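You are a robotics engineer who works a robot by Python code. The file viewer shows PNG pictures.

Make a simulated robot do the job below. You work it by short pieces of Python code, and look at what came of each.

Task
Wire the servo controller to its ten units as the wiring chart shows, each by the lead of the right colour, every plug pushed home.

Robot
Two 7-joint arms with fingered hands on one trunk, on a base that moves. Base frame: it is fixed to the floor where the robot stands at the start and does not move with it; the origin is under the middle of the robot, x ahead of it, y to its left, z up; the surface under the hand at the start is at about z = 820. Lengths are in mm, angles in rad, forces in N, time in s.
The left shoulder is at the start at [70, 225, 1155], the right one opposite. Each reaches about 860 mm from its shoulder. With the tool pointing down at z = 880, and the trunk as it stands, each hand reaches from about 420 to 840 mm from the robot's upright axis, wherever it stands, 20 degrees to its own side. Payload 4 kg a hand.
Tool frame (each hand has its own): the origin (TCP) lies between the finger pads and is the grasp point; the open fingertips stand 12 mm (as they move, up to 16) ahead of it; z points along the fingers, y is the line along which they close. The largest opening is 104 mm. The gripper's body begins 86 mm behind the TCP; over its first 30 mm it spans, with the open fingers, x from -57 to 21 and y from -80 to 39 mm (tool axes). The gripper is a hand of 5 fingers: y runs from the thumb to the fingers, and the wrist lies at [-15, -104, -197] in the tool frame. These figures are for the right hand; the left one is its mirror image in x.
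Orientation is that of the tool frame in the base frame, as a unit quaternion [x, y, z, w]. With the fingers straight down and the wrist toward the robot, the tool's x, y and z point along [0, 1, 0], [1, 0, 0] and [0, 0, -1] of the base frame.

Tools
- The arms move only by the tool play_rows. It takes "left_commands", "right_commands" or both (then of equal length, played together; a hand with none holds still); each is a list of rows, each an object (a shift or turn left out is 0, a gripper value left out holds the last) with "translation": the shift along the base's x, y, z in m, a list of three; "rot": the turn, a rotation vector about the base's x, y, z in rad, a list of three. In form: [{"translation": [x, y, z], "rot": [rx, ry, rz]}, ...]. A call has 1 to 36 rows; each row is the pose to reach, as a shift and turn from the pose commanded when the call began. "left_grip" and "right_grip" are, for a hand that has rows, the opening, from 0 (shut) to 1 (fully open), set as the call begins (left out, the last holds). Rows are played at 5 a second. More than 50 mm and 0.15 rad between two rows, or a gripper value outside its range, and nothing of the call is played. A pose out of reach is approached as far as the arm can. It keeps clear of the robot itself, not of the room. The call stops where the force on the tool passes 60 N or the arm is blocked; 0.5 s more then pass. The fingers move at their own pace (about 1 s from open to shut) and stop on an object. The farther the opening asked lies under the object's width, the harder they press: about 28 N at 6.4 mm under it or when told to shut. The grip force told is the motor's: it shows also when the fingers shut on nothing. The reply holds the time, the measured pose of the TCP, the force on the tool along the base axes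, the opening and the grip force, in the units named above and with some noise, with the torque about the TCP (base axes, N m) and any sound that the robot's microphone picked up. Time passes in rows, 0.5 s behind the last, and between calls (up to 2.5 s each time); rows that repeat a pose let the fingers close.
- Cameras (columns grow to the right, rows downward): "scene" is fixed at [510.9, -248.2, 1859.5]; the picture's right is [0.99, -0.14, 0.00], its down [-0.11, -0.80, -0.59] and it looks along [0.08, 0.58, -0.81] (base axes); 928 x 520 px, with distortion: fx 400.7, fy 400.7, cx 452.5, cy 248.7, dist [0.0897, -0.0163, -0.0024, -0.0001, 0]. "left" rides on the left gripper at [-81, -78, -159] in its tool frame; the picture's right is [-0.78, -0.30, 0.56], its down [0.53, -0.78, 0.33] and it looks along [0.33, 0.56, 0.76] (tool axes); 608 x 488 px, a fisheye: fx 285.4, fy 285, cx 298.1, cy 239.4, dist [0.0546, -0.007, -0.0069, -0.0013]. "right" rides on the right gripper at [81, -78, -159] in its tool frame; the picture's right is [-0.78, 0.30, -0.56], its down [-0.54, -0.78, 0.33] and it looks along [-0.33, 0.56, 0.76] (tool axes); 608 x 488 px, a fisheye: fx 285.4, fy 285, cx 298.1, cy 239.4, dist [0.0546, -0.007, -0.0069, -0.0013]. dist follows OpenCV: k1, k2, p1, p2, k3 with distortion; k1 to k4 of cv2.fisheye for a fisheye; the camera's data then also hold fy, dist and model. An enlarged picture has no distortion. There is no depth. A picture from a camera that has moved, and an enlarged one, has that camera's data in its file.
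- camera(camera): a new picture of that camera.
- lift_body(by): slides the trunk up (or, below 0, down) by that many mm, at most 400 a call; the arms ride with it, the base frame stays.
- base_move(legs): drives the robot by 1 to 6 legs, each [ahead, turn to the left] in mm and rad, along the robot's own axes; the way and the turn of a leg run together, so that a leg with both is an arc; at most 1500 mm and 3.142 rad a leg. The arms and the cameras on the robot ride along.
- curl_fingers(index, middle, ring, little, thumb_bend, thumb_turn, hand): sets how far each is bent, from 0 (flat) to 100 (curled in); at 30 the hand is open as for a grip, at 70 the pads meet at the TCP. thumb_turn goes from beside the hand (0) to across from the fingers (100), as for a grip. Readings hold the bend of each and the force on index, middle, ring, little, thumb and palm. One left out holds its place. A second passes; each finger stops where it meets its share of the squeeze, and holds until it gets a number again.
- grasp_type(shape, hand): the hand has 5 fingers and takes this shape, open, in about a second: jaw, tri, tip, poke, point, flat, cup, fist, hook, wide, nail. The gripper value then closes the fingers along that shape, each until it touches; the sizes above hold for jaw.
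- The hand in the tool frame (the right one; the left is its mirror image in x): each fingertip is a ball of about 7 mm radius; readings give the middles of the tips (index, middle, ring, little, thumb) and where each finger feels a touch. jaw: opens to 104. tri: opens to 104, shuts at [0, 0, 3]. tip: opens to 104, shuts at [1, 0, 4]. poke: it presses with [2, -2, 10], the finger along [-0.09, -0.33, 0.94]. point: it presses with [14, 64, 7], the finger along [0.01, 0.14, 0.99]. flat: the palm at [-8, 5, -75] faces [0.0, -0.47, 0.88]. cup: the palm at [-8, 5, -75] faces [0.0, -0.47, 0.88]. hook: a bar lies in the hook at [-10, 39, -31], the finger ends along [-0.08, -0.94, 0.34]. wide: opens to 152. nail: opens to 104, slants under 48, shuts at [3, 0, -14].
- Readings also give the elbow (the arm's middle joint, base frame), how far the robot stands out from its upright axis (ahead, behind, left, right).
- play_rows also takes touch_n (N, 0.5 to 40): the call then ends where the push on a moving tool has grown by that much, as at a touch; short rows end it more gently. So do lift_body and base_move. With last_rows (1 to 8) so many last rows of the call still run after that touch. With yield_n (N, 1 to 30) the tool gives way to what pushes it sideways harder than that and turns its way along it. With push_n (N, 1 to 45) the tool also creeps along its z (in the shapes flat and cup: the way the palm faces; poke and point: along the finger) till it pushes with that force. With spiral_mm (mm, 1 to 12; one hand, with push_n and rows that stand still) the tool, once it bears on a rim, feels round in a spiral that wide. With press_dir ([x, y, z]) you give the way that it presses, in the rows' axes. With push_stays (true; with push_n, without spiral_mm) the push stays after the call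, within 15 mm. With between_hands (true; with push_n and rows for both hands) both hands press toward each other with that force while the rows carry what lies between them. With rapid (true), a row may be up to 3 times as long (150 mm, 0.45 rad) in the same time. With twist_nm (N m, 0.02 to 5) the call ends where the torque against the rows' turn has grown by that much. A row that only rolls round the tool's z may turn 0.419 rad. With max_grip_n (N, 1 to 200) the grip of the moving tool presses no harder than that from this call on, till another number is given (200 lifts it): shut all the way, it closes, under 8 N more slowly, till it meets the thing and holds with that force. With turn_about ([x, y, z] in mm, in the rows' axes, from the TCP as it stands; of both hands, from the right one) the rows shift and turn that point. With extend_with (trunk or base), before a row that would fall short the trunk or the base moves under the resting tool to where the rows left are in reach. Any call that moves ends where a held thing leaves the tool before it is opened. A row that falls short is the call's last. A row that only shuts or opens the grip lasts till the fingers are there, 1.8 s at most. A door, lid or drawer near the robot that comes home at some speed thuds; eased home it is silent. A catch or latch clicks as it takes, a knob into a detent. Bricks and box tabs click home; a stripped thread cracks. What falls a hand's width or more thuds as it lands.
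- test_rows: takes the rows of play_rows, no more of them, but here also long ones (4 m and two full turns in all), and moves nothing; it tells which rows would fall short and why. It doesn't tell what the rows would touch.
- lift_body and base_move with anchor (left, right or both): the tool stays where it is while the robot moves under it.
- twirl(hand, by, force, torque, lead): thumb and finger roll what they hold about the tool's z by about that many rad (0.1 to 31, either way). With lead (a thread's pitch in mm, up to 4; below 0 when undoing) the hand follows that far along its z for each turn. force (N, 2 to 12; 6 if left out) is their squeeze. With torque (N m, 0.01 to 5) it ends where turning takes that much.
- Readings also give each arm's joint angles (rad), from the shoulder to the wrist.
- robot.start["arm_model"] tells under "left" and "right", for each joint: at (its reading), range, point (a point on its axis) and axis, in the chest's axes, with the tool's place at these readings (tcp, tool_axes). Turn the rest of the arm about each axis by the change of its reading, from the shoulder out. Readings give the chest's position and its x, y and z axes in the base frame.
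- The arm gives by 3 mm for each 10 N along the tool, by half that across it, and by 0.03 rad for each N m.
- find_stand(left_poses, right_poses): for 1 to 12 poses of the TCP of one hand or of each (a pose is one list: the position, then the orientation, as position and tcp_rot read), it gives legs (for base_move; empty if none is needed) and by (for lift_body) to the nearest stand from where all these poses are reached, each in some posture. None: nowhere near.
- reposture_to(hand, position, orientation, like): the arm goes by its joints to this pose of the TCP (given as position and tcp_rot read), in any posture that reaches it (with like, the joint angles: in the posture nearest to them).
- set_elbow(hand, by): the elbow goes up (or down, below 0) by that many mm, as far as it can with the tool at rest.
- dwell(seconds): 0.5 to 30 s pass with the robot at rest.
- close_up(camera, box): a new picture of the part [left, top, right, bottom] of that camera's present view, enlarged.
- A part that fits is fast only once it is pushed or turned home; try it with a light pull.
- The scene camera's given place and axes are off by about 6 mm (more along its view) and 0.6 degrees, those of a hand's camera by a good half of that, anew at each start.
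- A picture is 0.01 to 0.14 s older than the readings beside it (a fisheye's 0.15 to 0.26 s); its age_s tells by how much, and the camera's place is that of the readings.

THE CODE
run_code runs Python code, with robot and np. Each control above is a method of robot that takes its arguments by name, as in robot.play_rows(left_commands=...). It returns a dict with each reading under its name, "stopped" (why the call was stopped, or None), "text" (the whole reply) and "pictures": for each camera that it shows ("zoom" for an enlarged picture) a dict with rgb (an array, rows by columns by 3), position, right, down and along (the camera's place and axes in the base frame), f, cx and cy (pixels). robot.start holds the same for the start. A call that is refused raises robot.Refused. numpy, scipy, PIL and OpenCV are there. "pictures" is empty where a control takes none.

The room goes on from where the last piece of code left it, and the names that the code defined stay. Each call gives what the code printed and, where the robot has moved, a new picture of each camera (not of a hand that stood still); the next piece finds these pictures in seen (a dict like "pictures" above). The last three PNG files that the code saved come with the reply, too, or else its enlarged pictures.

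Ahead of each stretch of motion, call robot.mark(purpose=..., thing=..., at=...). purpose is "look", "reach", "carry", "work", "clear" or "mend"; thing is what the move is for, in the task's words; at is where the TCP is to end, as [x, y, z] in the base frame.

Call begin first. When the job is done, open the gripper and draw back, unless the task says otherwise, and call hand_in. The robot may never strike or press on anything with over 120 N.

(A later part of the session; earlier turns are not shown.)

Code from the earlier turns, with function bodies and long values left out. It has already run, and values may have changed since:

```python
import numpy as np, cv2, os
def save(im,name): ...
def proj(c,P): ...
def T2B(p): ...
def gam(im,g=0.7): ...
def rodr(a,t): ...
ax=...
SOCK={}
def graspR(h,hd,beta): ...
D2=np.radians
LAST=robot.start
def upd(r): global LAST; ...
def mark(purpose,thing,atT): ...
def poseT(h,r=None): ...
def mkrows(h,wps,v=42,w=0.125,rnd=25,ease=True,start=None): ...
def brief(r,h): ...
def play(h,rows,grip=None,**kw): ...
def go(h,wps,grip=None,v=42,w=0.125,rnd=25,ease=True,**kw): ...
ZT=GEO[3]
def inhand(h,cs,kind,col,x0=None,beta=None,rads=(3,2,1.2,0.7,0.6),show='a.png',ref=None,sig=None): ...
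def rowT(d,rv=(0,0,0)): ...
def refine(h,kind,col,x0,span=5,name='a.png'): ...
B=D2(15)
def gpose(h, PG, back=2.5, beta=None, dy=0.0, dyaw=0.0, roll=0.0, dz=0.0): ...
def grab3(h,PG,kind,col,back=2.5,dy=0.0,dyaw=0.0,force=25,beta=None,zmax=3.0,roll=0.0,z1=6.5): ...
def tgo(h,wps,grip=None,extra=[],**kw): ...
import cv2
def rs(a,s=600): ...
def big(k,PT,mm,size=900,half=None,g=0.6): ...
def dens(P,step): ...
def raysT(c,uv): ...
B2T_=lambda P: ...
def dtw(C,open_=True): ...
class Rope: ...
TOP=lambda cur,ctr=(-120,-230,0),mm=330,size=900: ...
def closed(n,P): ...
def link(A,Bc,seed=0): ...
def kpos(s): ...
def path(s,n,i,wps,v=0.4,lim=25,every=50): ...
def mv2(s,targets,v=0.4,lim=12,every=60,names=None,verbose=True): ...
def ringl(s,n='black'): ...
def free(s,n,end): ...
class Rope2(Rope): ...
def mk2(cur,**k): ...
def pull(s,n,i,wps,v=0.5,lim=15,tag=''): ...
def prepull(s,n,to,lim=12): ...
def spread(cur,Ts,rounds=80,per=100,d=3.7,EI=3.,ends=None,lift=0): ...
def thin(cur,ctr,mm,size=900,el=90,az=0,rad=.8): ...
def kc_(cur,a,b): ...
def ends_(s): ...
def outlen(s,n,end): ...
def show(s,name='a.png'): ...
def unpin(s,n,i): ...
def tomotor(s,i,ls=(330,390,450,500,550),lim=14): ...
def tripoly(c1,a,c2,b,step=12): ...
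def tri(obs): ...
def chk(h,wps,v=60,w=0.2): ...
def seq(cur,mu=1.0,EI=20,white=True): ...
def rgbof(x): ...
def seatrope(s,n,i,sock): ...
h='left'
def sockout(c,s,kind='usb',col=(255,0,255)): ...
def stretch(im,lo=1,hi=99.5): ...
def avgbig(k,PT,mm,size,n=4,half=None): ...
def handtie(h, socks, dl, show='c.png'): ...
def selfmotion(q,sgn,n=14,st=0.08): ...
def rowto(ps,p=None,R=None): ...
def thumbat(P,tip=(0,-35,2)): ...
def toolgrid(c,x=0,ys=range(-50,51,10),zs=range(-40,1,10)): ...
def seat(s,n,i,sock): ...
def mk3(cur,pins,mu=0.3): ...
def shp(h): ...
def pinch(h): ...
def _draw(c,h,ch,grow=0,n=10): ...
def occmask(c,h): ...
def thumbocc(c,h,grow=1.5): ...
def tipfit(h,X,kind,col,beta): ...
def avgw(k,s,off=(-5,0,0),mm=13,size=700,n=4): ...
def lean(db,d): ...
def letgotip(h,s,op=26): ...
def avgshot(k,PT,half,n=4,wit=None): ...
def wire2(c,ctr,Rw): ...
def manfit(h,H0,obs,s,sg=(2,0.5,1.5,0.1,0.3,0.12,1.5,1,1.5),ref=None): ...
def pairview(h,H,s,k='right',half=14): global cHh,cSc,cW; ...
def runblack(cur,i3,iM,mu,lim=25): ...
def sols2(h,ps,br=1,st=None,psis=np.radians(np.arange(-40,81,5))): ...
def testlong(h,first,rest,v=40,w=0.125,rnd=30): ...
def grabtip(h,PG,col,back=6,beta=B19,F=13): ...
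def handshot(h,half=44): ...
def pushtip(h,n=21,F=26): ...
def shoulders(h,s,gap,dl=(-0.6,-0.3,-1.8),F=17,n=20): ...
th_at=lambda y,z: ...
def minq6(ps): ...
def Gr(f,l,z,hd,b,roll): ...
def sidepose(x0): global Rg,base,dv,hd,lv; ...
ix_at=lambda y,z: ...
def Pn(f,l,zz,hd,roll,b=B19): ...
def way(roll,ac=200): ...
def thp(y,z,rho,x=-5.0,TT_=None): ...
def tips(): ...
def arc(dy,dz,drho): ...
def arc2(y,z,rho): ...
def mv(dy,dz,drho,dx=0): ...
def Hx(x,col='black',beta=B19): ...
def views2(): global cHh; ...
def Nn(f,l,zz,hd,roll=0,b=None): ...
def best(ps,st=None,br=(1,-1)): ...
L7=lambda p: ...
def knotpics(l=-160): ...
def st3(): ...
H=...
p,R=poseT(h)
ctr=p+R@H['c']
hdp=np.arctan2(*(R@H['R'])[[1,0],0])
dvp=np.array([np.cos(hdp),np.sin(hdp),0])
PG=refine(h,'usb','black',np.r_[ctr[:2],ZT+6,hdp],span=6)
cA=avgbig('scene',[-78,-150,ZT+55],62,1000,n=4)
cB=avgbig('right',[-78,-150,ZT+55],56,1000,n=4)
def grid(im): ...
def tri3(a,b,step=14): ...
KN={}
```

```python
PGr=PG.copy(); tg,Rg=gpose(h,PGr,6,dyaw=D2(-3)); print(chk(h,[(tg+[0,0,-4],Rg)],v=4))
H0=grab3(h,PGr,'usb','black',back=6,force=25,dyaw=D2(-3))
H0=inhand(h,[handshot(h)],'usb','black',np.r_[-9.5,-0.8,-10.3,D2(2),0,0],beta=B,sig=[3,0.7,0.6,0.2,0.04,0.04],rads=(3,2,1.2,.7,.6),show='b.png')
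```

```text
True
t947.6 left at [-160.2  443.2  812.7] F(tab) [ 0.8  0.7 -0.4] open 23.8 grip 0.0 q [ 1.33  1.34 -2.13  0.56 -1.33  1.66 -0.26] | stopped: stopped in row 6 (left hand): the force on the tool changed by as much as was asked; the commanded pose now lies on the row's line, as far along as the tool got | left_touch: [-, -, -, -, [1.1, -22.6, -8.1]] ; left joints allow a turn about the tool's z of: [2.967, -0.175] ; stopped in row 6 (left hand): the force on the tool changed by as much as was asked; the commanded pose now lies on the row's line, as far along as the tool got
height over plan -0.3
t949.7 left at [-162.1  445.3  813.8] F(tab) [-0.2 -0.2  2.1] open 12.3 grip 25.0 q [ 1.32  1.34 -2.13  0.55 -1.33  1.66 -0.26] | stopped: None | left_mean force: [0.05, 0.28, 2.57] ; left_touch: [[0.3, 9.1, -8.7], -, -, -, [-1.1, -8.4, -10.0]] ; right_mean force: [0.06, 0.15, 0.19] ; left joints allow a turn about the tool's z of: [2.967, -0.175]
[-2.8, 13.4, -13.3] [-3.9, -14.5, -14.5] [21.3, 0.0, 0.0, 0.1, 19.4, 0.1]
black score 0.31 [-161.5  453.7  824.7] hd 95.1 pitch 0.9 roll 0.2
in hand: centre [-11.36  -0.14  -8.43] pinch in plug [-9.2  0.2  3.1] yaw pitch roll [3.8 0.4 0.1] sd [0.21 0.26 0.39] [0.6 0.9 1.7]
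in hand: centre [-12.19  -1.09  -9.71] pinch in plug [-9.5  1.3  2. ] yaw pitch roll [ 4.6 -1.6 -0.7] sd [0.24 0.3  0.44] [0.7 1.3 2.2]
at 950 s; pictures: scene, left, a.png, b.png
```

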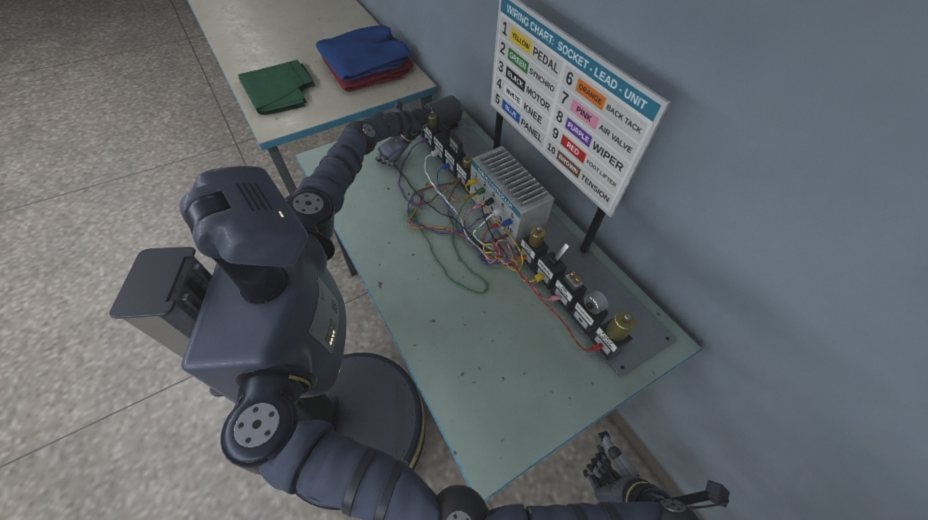

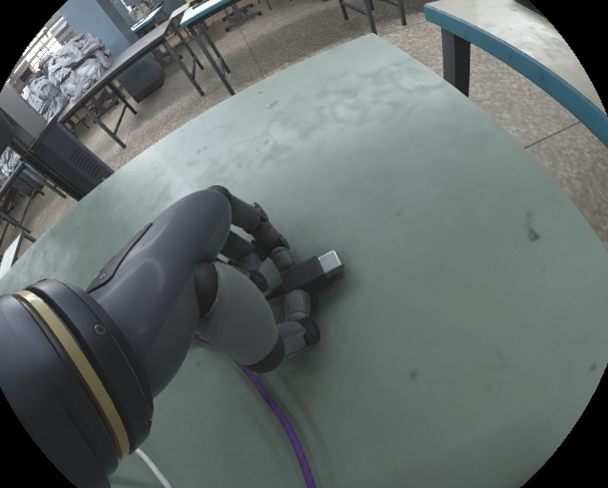

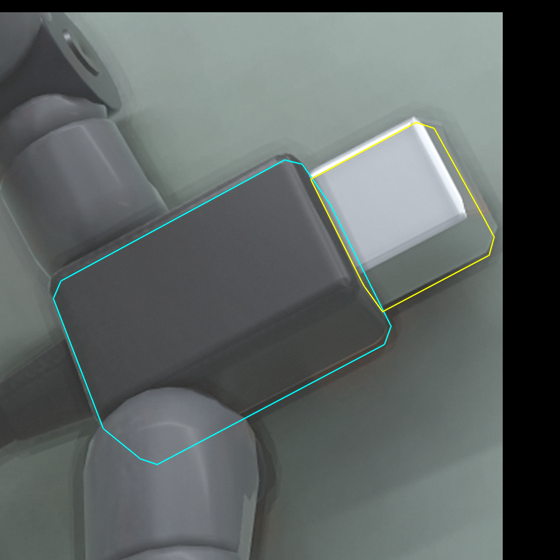

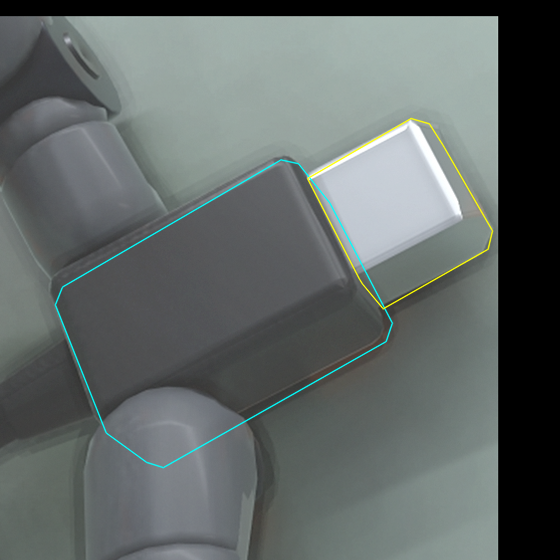

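```python
def Rr(hd_,b,roll):
    d=np.array([np.cos(D2(hd_)),np.sin(D2(hd_)),0]); return rodr(d,D2(roll))@graspR('right',D2(hd_),D2(b))
TIr=np.array([1.5,39,4.0])
def Ir(f,l,zz,hd_=100,b=-8,roll=14): Rq=Rr(hd_,b,roll); return np.array([f,l,ZT+zz])-Rq@TIr,Rq
pr,Rr0=poseT('right'); print(pr.round(),Rr0.round(2))
for mid in ([(-215,-480,165,40,5,35)],[(-200,-450,160,50,0,25)],[]):
    wr=[Ir(*m) for m in mid]+[Ir(-100,-235,135),Ir(-80,-195,112),Ir(-80,-193,54),Ir(-135,-150,60)]
    rows=mkrows('right',wr,v=40,w=0.12,rnd=30); print(len(rows),robot.test_rows(right_commands=rows)['text'].split('\n')[0][:220])
print(chk(h,[Nn(-158,452,30,88,-6),Nn(-152,470,68,84,-22),Nn(-150,548,72,82,-31)],v=15,w=0.06))
```

```text
[-213. -682.  973.] [[ 0.98 -0.07  0.2 ]
 [-0.21 -0.33  0.92]
 [ 0.   -0.94 -0.34]]
25 right hand would fall short: row 22, 23, 24, 25 (row 22: the arm would meet the robot's body; short by 20.0 mm and 0.0 rad; no clear posture reaches the last pose from here; it does with the tool turned by [0.209, 0.14, 
25 right hand would fall short: row 22, 23, 24, 25 (row 22: the arm would meet the robot's body; short by 19.0 mm and 0.0 rad; no clear posture reaches the last pose from here; it does with the tool turned by [0.209, 0.14, 
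25 right hand would fall short: row 22, 23, 24, 25 (row 22: the arm would meet the robot's body; short by 23.0 mm and 0.0 rad; no clear posture reaches the last pose from here; it does with the tool turned by [0.209, 0.14, 
True
at 950 s; pictures: scene
```

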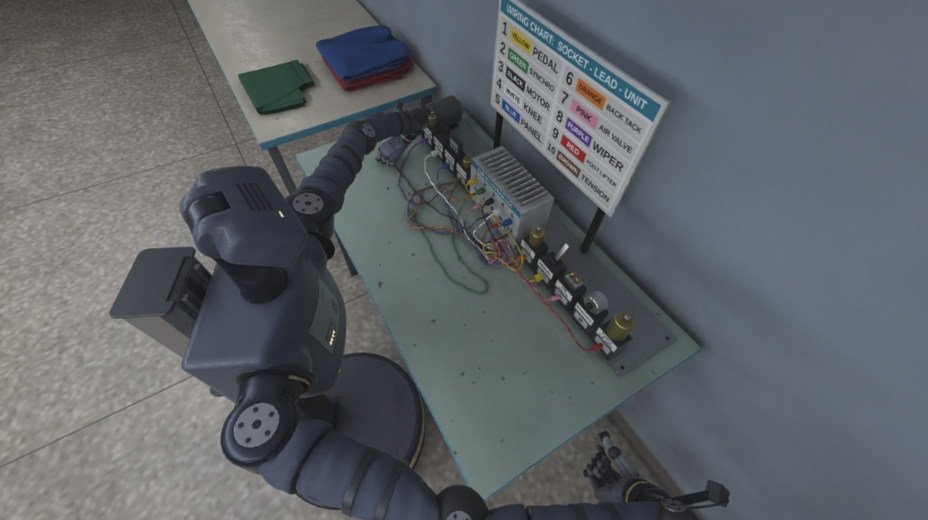

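```python
for hd_,b,ro in [(90,10,8),(105,8,10),(120,0,10),(120,10,15),(135,0,15),(135,10,15),(150,0,18),(165,0,22),(180,0,25)]:
    o=(hd_,b,ro); wr=[Ir(-200,-450,165,hd_*0.45,5,30),Ir(-100,-235,135,*o),Ir(-80,-195,112,*o),Ir(-80,-193,54,*o),Ir(-135,-150,60,*o),Ir(-110,-120,62,*o)]
    rows=mkrows('right',wr,v=40,w=0.13,rnd=30); print(o,len(rows),robot.test_rows(right_commands=rows)['text'].split('\n')[0][:150])
```

```text
(90, 10, 8) 23 every row is in reach
(105, 8, 10) 24 every row is in reach
(120, 0, 10) 26 every row is in reach
(120, 10, 15) 26 right hand would fall short: row 22, 26 (row 22: joint 7 at its end (1 is at the shoulder); short by 10.0 mm and 0.0 rad; no clear posture reaches the
(135, 0, 15) 28 right hand would fall short: row 21, 22, 23, 24, 25, 26, 27, 28 (row 21: joint 7 at its end (1 is at the shoulder); short by 8.0 mm and 0.052 rad; no 
(135, 10, 15) 28 right hand would fall short: row 21, 22, 23, 24, 25, 26, 27, 28 (row 21: joint 7 at its end (1 is at the shoulder); short by 15.0 mm and 0.105 rad; no
(150, 0, 18) 30 right hand would fall short: row 21, 22, 23, 24, 25, 26, 27, 28, 29, 30 (row 21: joint 7 at its end (1 is at the shoulder); short by 19.0 mm and 0.14 
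(165, 0, 22) 32 right hand would fall short: row 20, 21, 22, 23, 24, 25, 26, 27, 28, 29, 30, 31, 32 (row 20: joint 7 at its end (1 is at the shoulder); short by 9.0 m
(180, 0, 25) 34 right hand would fall short: row 20, 21, 22, 23, 24, 25, 26, 27, 28, 29, 30, 31, 32, 33, 34 (row 20: joint 7 at its end (1 is at the shoulder); short
at 950 s; pictures: scene
```

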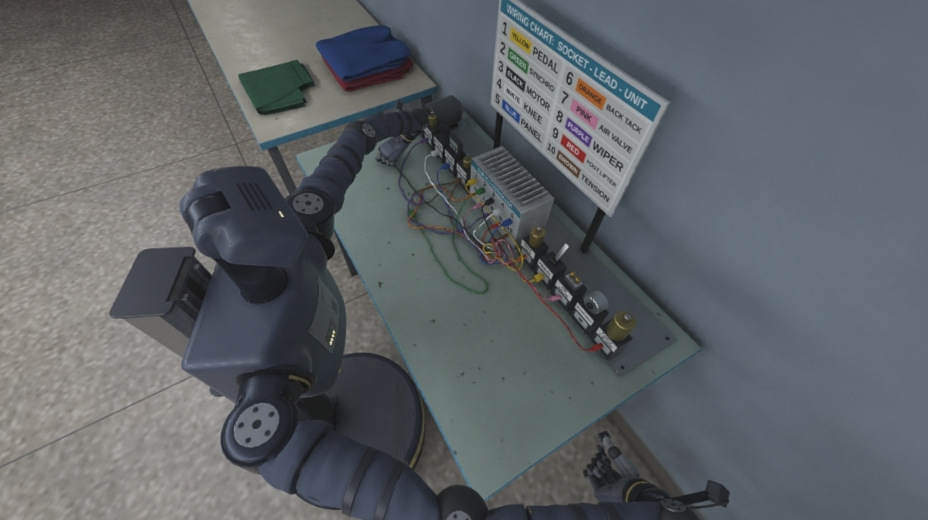

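```python
OR=(105,8,10)
def both(wl,wr,gl=None,gr=None,vl=15,vr=40,w=0.13,**kw):
    L=mkrows('left',wl,v=vl,w=0.07,rnd=20); Rr_=mkrows('right',wr,v=vr,w=w,rnd=30); n=max(len(L),len(Rr_)); L+= [L[-1]]*(n-len(L)); Rr_+=[Rr_[-1]]*(n-len(Rr_))
    t=robot.test_rows(left_commands=L,right_commands=Rr_)['text']
    if 'every row is in reach' not in t: print('NOT GOING',t[:400]); return None
    a={}
    if gl is not None: a['left_grip']=gl
    if gr is not None: a['right_grip']=gr
    r=upd(robot.play_rows(left_commands=L,right_commands=Rr_,**a,**kw)); brief(r,'left'); brief(r,'right'); return r
mark('mend','pink lead locked round the black one: open its bend',Ir(-80,-193,54,*OR)[0])
r=both([Nn(-158,452,30,88,-6),Nn(-152,468,68,84,-22)],[Ir(-200,-450,165,47,5,30),Ir(-100,-240,135,*OR),Ir(-84,-200,114,*OR)],gr=64/104,vl=9)
print(r['right_fingertips'])
cA=avgbig('scene',[-78,-170,ZT+62],62,1000,n=3); cB=big('right',[-78,-170,ZT+62],62,1000); cB['rgb']=stretch(cB['raw'])
save(grid(cA['rgb']),'a.png'); save(grid(cB['rgb']),'b.png')
```

```text
t954.4 left at [-146.7  467.6  869.8] F(tab) [-1.4 -0.7  0.1] open 12.4 grip 11.3 q [ 1.66  1.77 -1.87  1.08 -1.77  1.57 -0.18] | stopped: None | left_touch: [[-1.1, 8.6, -11.2], -, -, -, [-1.1, -9.2, -11.1]] ; left joints allow a turn about the tool's z of: [1.745, -6.283] ; right joints allow a turn about the tool's z of: [0.698, -0.349]
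t954.4 right at [-118.7 -213.2  942. ] F(tab) [-0.5 -0.1 -1.1] open 63.5 grip 0.1 q [ 1.54 -0.18 -1.53  1.08 -1.77  1.13 -2.52] | stopped: None | left_touch: [[-1.1, 8.6, -11.2], -, -, -, [-1.1, -9.2, -11.1]] ; left joints allow a turn about the tool's z of: [1.745, -6.283] ; right joints allow a turn about the tool's z of: [0.698, -0.349]
[[-0.6, 39.2, -2.7], [-9.2, -4.1, -46.7], [-25.4, -7.0, -56.0], [-36.9, -8.2, -61.9], [1.5, -40.0, -3.4]]
at 955 s; pictures: scene, right, left, a.png, b.png
```

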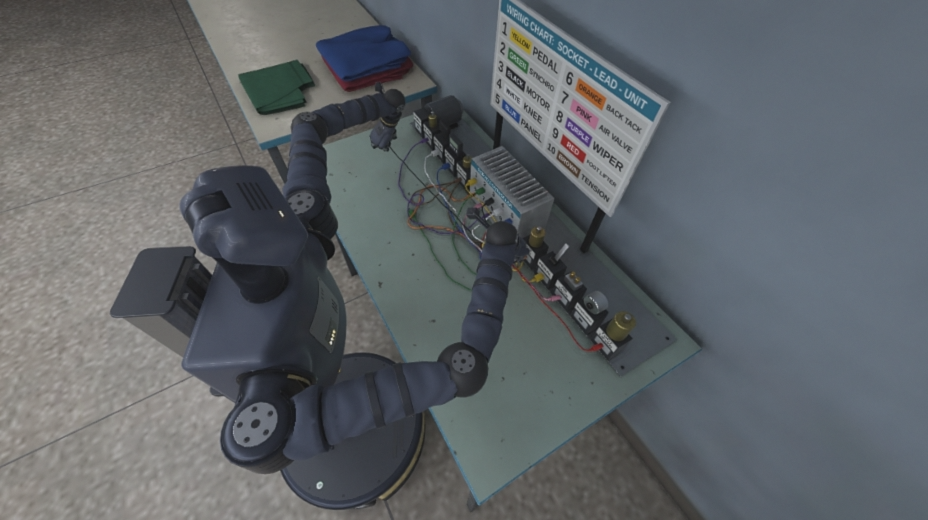

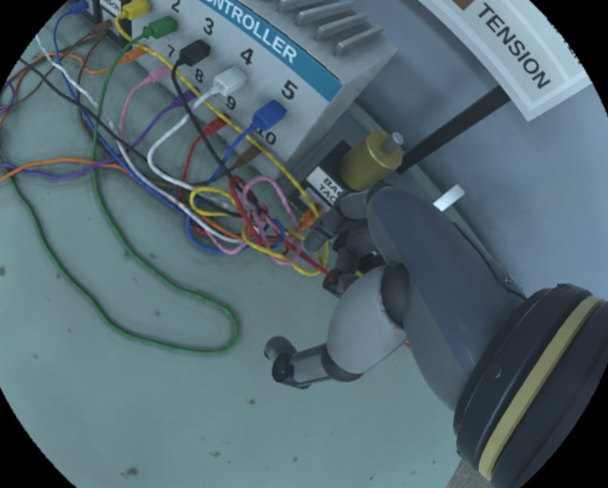

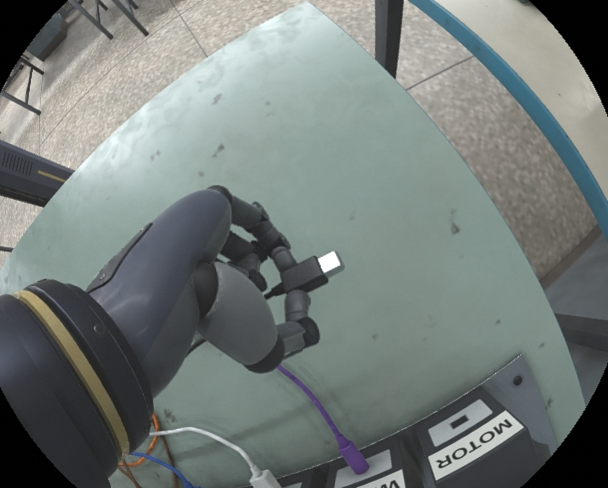

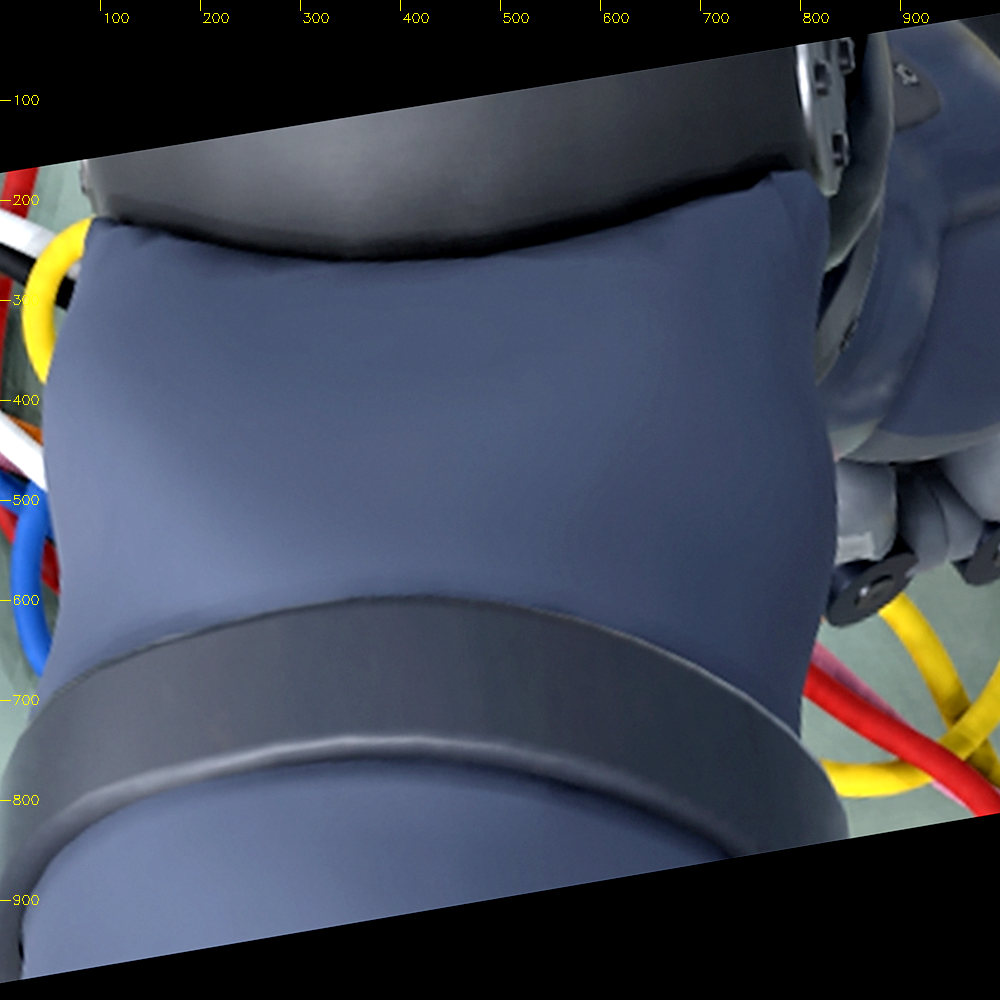

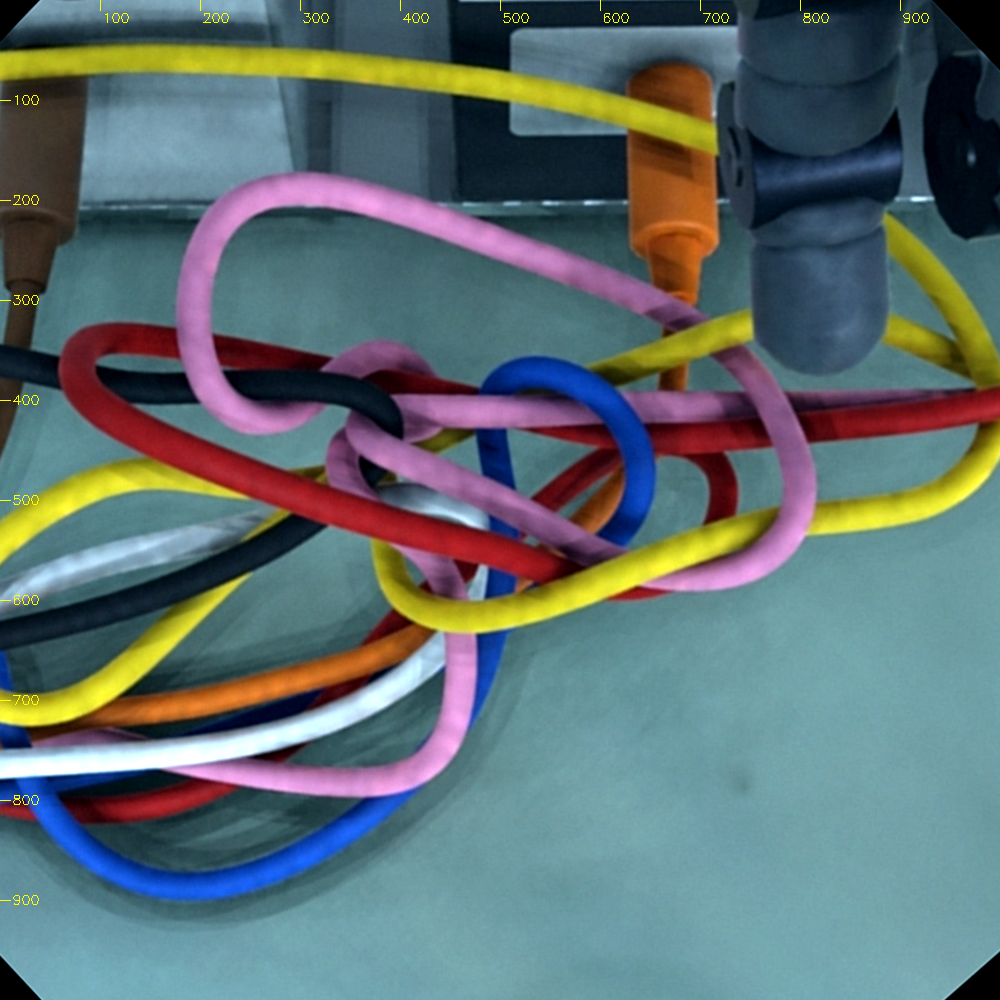

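```python
def atz(c,uv,zz):
    d=raysT(c,np.array([uv],float))[0]; o=B2T_(c['position']); return (o+d*((ZT+zz-o[2])/d[2])-[0,0,ZT]).round(1)
print('cam',B2T_(cB['position'])-[0,0,ZT])
for n,uv,zz in [('bend R',(800,480),68),('bend front',(720,578),67),('yellow',(720,537),66),('red',(720,437),59),('air',(720,405),62),('blue',(640,470),62),('apex',(355,425),73),('tail',(520,500),68)]: print(n,atz(cB,uv,zz),atz(cB,uv,zz-8))
p,R=poseT('right'); TIr=np.array(LAST['right_fingertips'][0]); print('tip',p+R@TIr-[0,0,ZT])
for k,col in (('pink',(255,255,255)),('red',(255,255,0)),('black',(0,255,255))):
    q=proj(cB,T2B(KN[k][:,:3]+[0,0,ZT]))
    for u in q: cv2.circle(cB['rgb'],(int(u[0]),int(u[1])),2,col,-1)
save(grid(cB['rgb']),'a.png')
```

```text
cam [-178.35  -167.972  295.694]
bend R [ -78.7 -206.4   68. ] [ -75.2 -207.7   60. ]
bend front [ -90.8 -196.    67. ] [ -87.7 -197.    59. ]
yellow [ -85.1 -196.5   66. ] [ -81.9 -197.5   58. ]
red [ -68.6 -198.2   59. ] [ -64.8 -199.2   51. ]
air [ -65.5 -198.1   62. ] [ -61.6 -199.1   54. ]
blue [ -74.3 -187.5   62. ] [ -70.7 -188.2   54. ]
apex [ -72.6 -152.7   73. ] [ -68.8 -152.2   65. ]
tail [ -80.6 -172.4   68. ] [ -77.2 -172.5   60. ]
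tip [ -81.208 -203.756  118.816]
at 955 s; pictures: a.png
```

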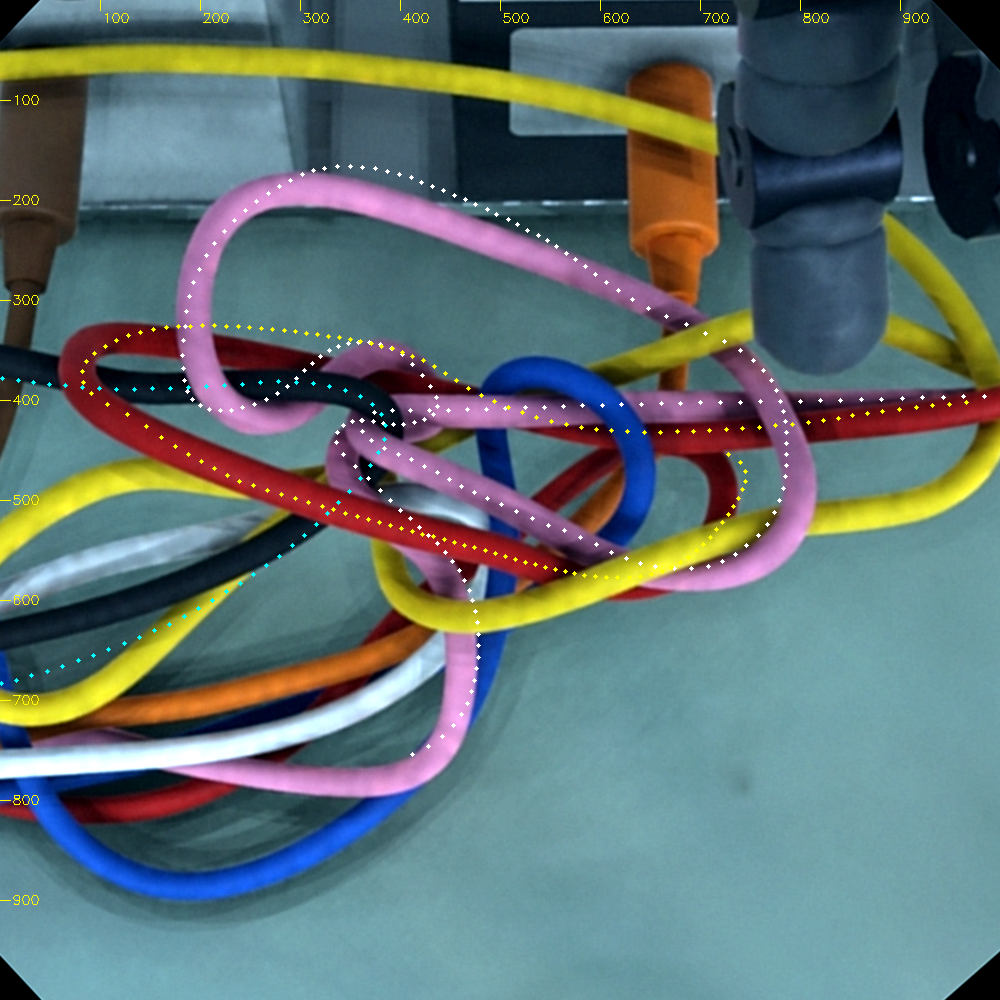

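```python
TIr=np.array([0,39.2,-2.5])
r=tgo('right',[Ir(-76.5,-197,85,*OR),Ir(-76.5,-197,57,*OR)],v=5,w=0.05,rnd=6,touch_n=3)
def kshot(P=(-88,-175,62),mm=66,name='a.png'):
    global cB
    cB=big('right',[P[0],P[1],ZT+P[2]],mm,1000); cB['rgb']=stretch(cB['raw']); save(grid(cB['rgb']),name)
    p,R=poseT('right'); print('tip',(p+R@np.array(LAST['right_fingertips'][0])-[0,0,ZT]).round(1),LAST['right_finger forces'],LAST.get('right_touch'))
kshot()
```

```text
t958.1 right at [-112.6 -204.9  880.5] F(tab) [ 0.4 -0.1  0.6] open 63.4 grip 0.0 q [ 1.44 -0.22 -1.6   1.01 -1.82  1.04 -2.54] | stopped: None | left_touch: [[-1.5, 8.6, -10.6], -, -, -, [-1.4, -9.3, -12.5]] ; right joints allow a turn about the tool's z of: [0.524, -0.175]
tip [ -75.  -196.5   57.9] [0.0, 0.0, 0.1, 0.0, 0.0, 0.0] None
at 958 s; pictures: scene, right, a.png
```

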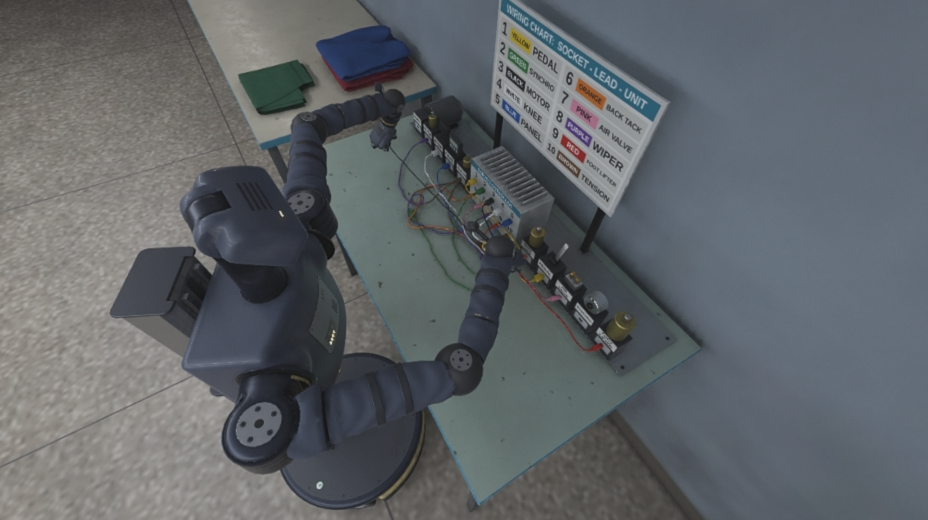

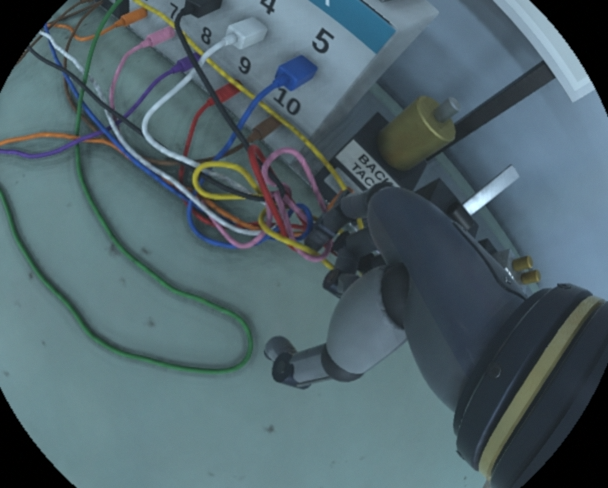

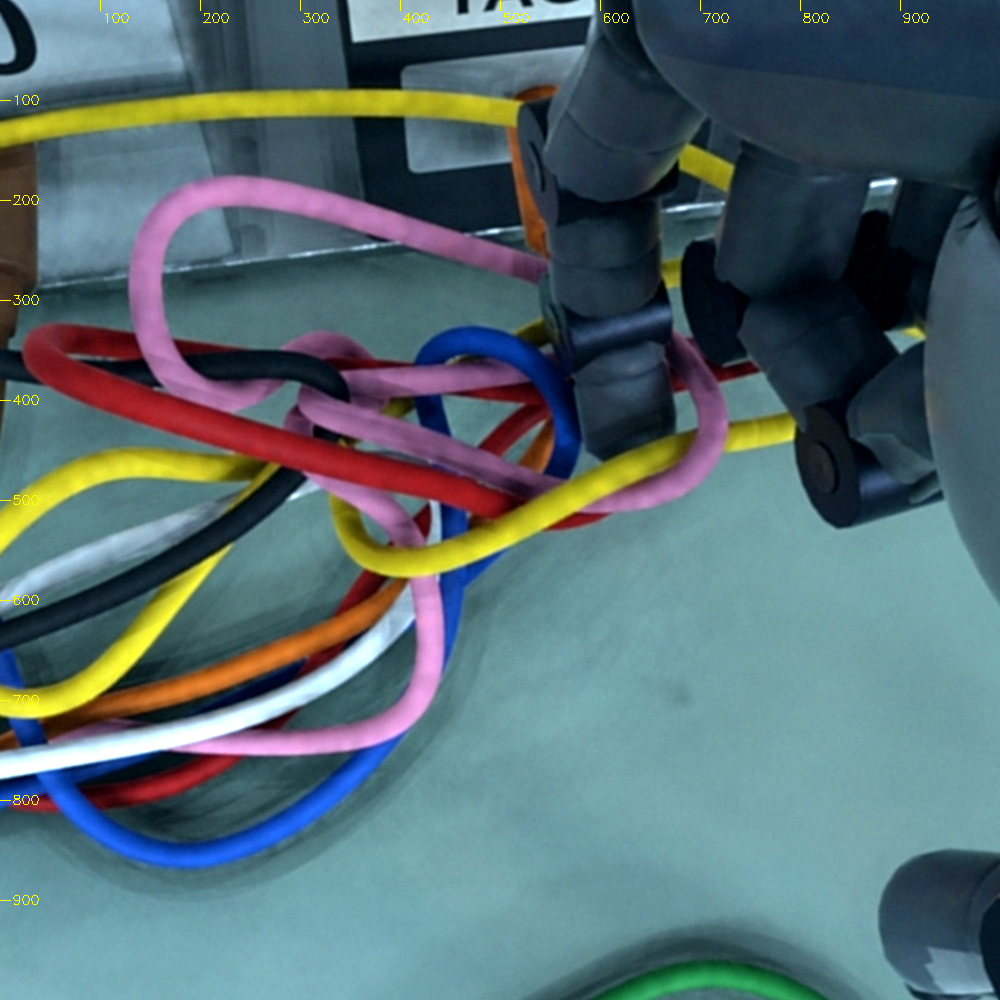

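```python
r=tgo('right',[Ir(-84,-197,52,*OR),Ir(-108,-188,53,*OR),Ir(-122,-168,56,*OR),Ir(-121,-150,58,*OR)],v=5,w=0.05,rnd=12,touch_n=6)
kshot((-98,-160,62),72)
```

```text
t962.2 right at [-158.2 -161.2  881.3] F(tab) [ 1.4 -3.8  0.1] open 63.8 grip 0.0 q [ 1.46 -0.23 -1.64  1.21 -1.91  1.07 -2.29] | stopped: None | left_touch: [[-1.3, 8.3, -10.6], -, -, -, [-0.3, -9.1, -11.9]] ; right joints allow a turn about the tool's z of: [0.524, -0.349]
tip [-121.3 -151.6   57.1] [0.1, 0.1, 0.0, 0.1, 0.1, 0.0] None
at 962 s; pictures: scene, right, a.png
```

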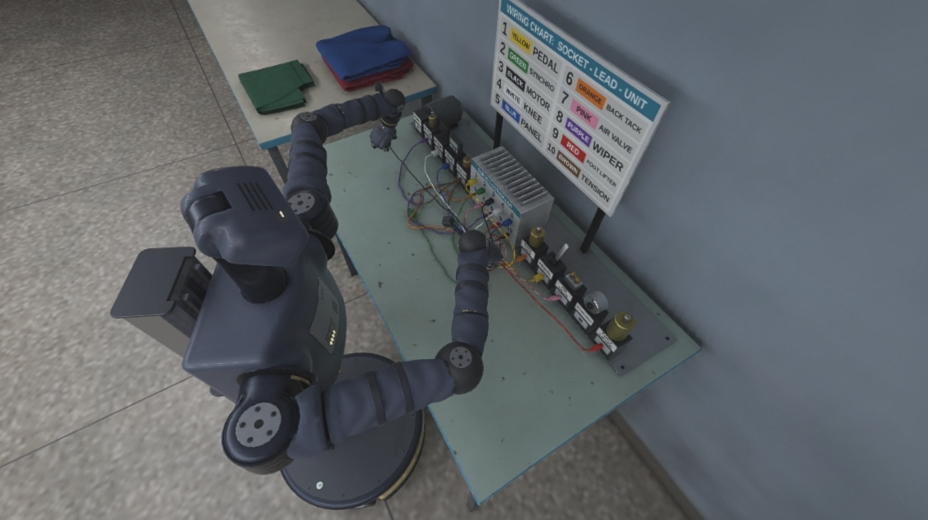

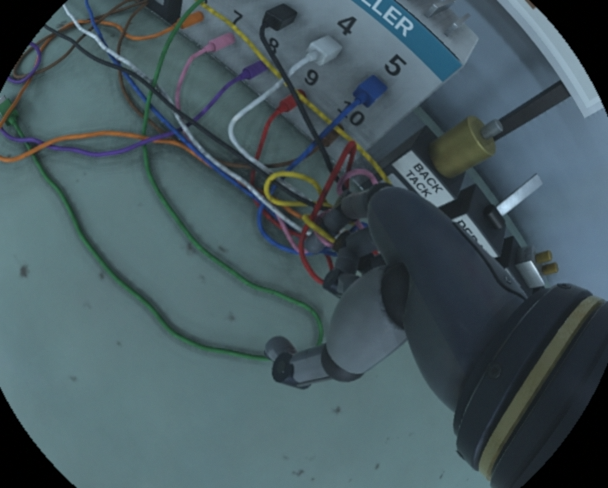

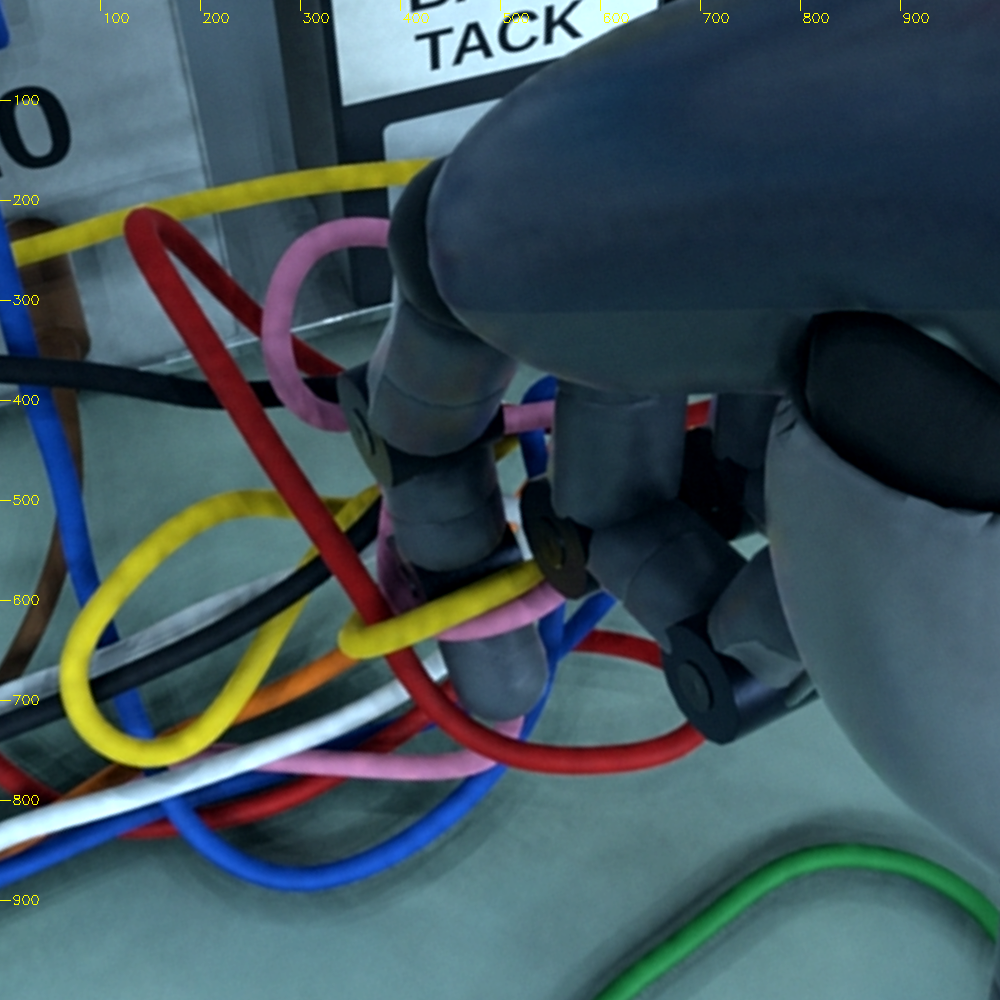

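```python
r=both([Nn(-151,482,69,84,-24)],[Ir(-110,-143,58,*OR)],gl=0.0,vl=4,vr=3.5,max_grip_n=28)
mark('work','draw the black lead through the knot',Nn(-150,548,72,82,-31)[0])
r=tgo(h,[Nn(-150,548,72,82,-31)],v=2.5,w=0.03,ease=False,touch_n=5.5); print(r['left_fingertips'][0],r['left_fingertips'][4]); brief(r,'right')
kshot((-92,-145,62),72); save(np.hstack([rs(gam(handshot(h)['rgb']),600),big('scene',SOCK['AIR']+[-20,0,0],32,600)['rgb']]),'b.png')
```

```text
t964.5 left at [-144.5  481.6  875.6] F(tab) [-0.  -1.1 -0.3] open 12.4 grip 12.4 q [ 1.66  1.77 -1.86  1.03 -1.76  1.54 -0.22] | stopped: None | left_touch: [[-1.1, 8.3, -9.9], -, -, -, [-1.4, -8.7, -12.0]] ; left joints allow a turn about the tool's z of: [1.745, -6.283] ; right joints allow a turn about the tool's z of: [0.349, -0.349]
t964.5 right at [-149.7 -152.8  881.5] F(tab) [ 1.5 -4.4  0.1] open 63.7 grip 0.0 q [ 1.46 -0.27 -1.64  1.13 -1.89  1.06 -2.34] | stopped: None | left_touch: [[-1.1, 8.3, -9.9], -, -, -, [-1.4, -8.7, -12.0]] ; left joints allow a turn about the tool's z of: [1.745, -6.283] ; right joints allow a turn about the tool's z of: [0.349, -0.349]
t968.6 left at [-143.1  508.7  876.4] F(tab) [ 0.1 -4.   0.4] open 12.0 grip 28.2 q [ 1.67  1.77 -1.86  0.92 -1.74  1.47 -0.33] | stopped: stopped in row 15 (left hand): the force on the tool changed by as much as was asked; the commanded pose now lies on the row's line, as far along as the tool got | left_touch: [[-1.7, 8.1, -8.9], -, -, -, [0.2, -8.3, -10.1]] ; left joints allow a turn about the tool's z of: [1.745, -0.698] ; stopped in row 15 (left hand): the force on the tool changed by as much as was asked; the commanded pose now lies on the row's line, as far along as the tool got
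[-3.9, 12.6, -14.4] [-3.2, -13.9, -14.2]
t968.6 right at [-149.  -151.5  882.8] F(tab) [ 0.5 -1.8 -0.2] open 64.0 grip 0.0 q [ 1.46 -0.27 -1.63  1.13 -1.89  1.06 -2.34] | stopped: stopped in row 15 (left hand): the force on the tool changed by as much as was asked; the commanded pose now lies on the row's line, as far along as the tool got | left_touch: [[-1.7, 8.1, -8.9], -, -, -, [0.2, -8.3, -10.1]] ; left joints allow a turn about the tool's z of: [1.745, -0.698] ; stopped in row 15 (left hand): the force on the tool changed by as much as was asked; the commanded pose now lies on the row's line, as far along as the tool got
tip [-111.8 -142.    58.6] [0.0, 0.0, 0.0, 0.0, 0.0, 0.0] None
at 969 s; pictures: scene, right, left, a.png, b.png
```

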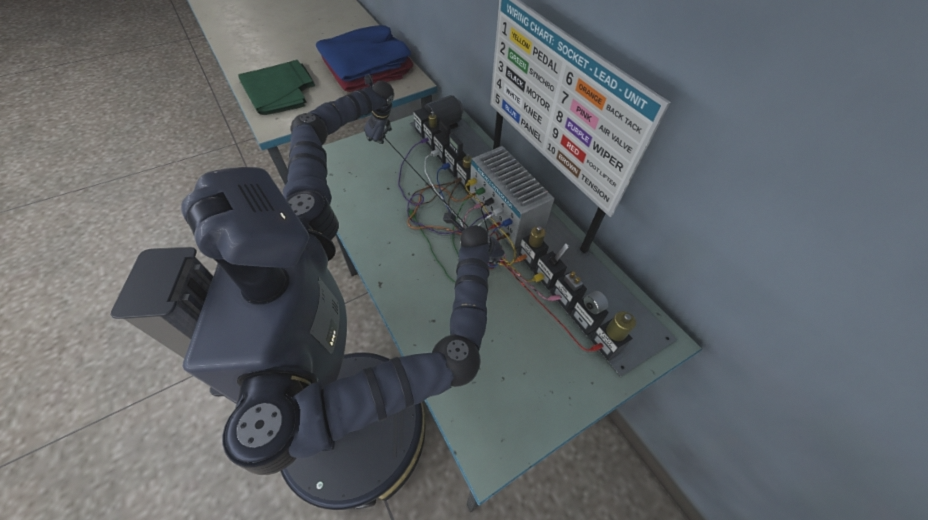

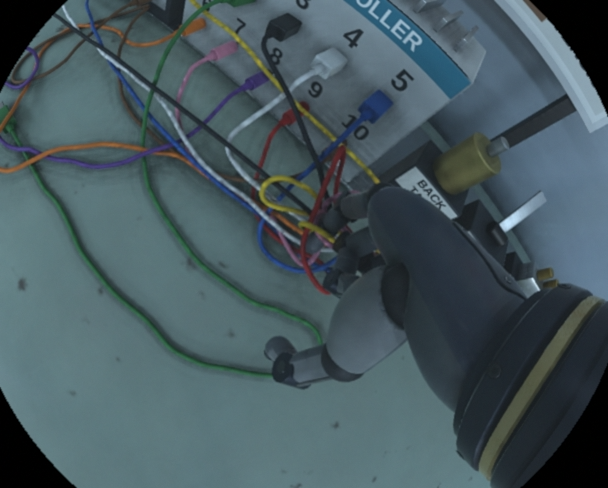

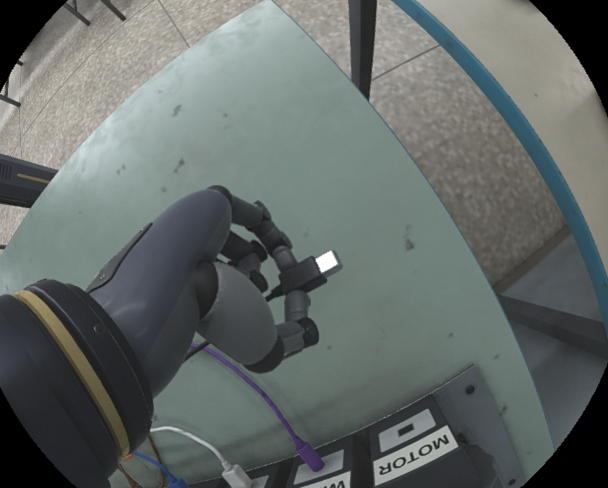

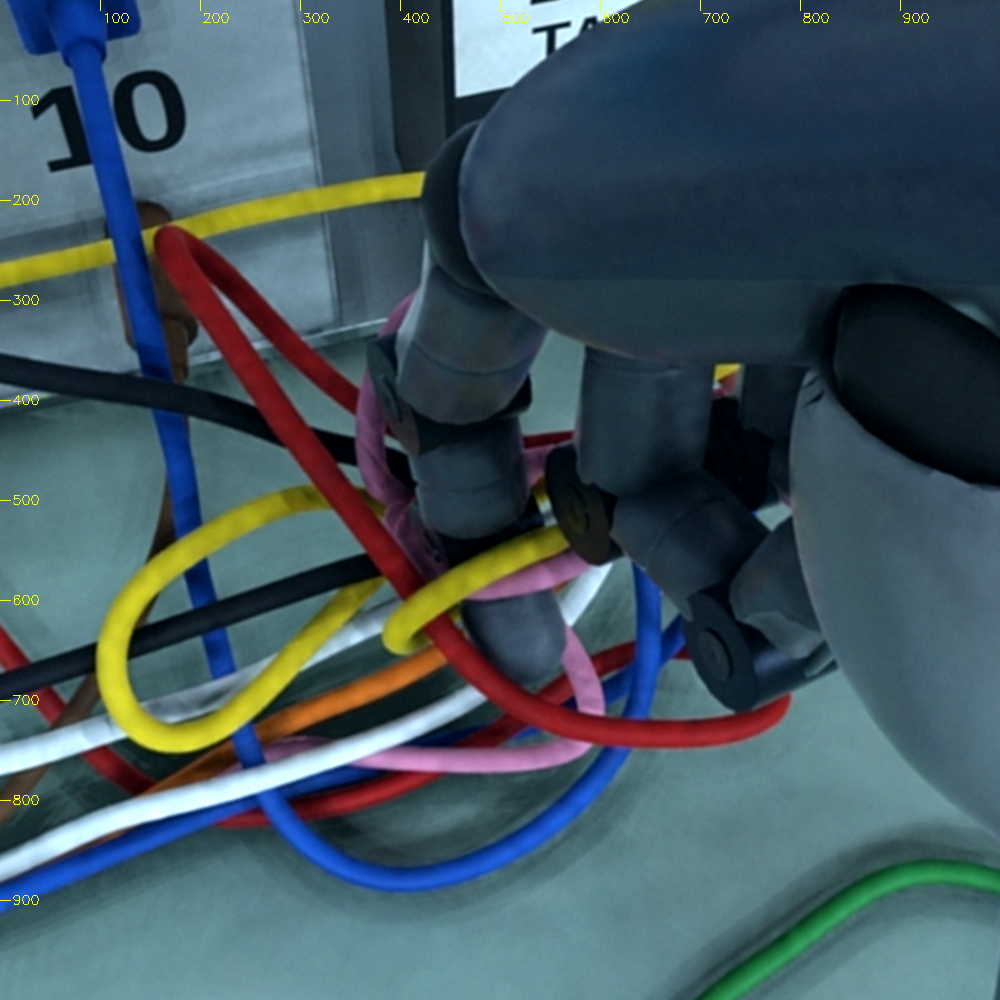

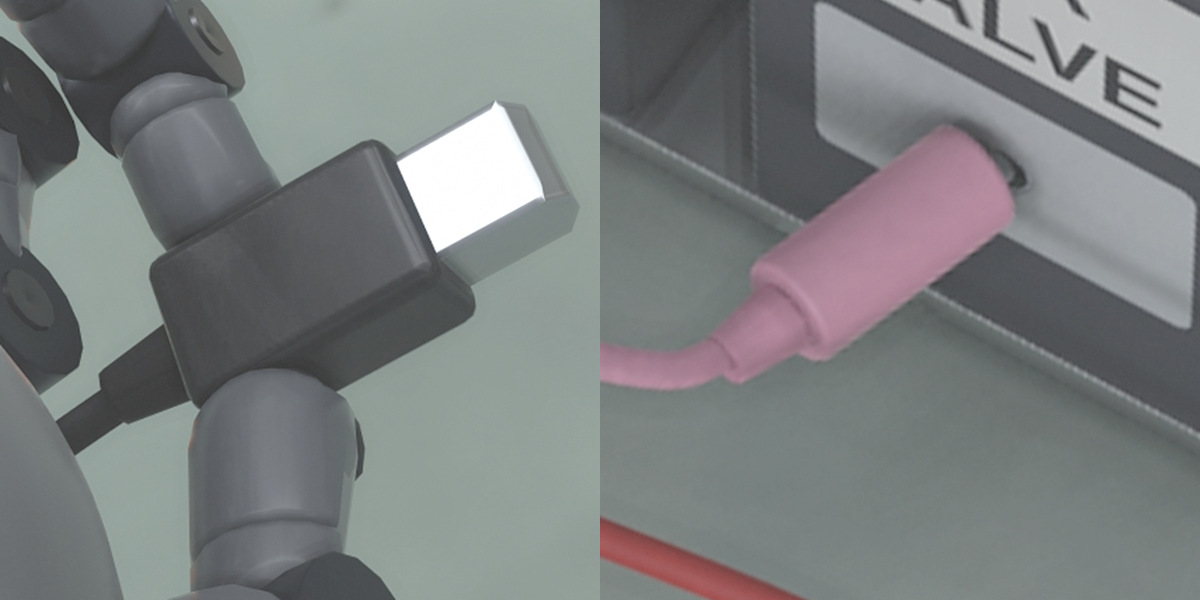

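```python
mark('clear','pink lead',Ir(-92,-195,122,*OR)[0])
r=tgo('right',[Ir(-105,-146,70,*OR),Ir(-98,-152,86,*OR),Ir(-95,-166,108,*OR),Ir(-92,-195,122,*OR)],v=6,w=0.05,rnd=8,touch_n=6); brief(r,'left')
kshot((-82,-150,66),66)
```

```text
t972.5 right at [-132.2 -182.4  935.4] F(tab) [ 1.8  2.3 -2.8] open 63.9 grip 0.1 q [ 1.54 -0.23 -1.55  1.1  -1.78  1.13 -2.45] | stopped: stopped in row 14 (right hand): the force on the tool changed by as much as was asked; the commanded pose now lies on the row's line, as far along as the tool got | left_touch: [[-1.9, 7.6, -8.6], -, -, -, [-0.7, -9.1, -9.2]] ; right joints allow a turn about the tool's z of: [0.524, -0.349] ; stopped in row 14 (right hand): the force on the tool changed by as much as was asked; the commanded pose now lies on the row's line, as far along as the tool got
t972.5 left at [-141.8  505.   876.8] F(tab) [ 0.6 -5.3  0. ] open 11.7 grip 27.5 q [ 1.67  1.78 -1.86  0.94 -1.74  1.47 -0.32] | stopped: stopped in row 14 (right hand): the force on the tool changed by as much as was asked; the commanded pose now lies on the row's line, as far along as the tool got | left_touch: [[-1.9, 7.6, -8.6], -, -, -, [-0.7, -9.1, -9.2]] ; right joints allow a turn about the tool's z of: [0.524, -0.349] ; stopped in row 14 (right hand): the force on the tool changed by as much as was asked; the commanded pose now lies on the row's line, as far along as the tool got
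tip [ -94.3 -172.9  111.8] [0.0, 0.0, 0.0, 0.0, 0.0, 0.0] None
at 973 s; pictures: scene, right, left, a.png
```

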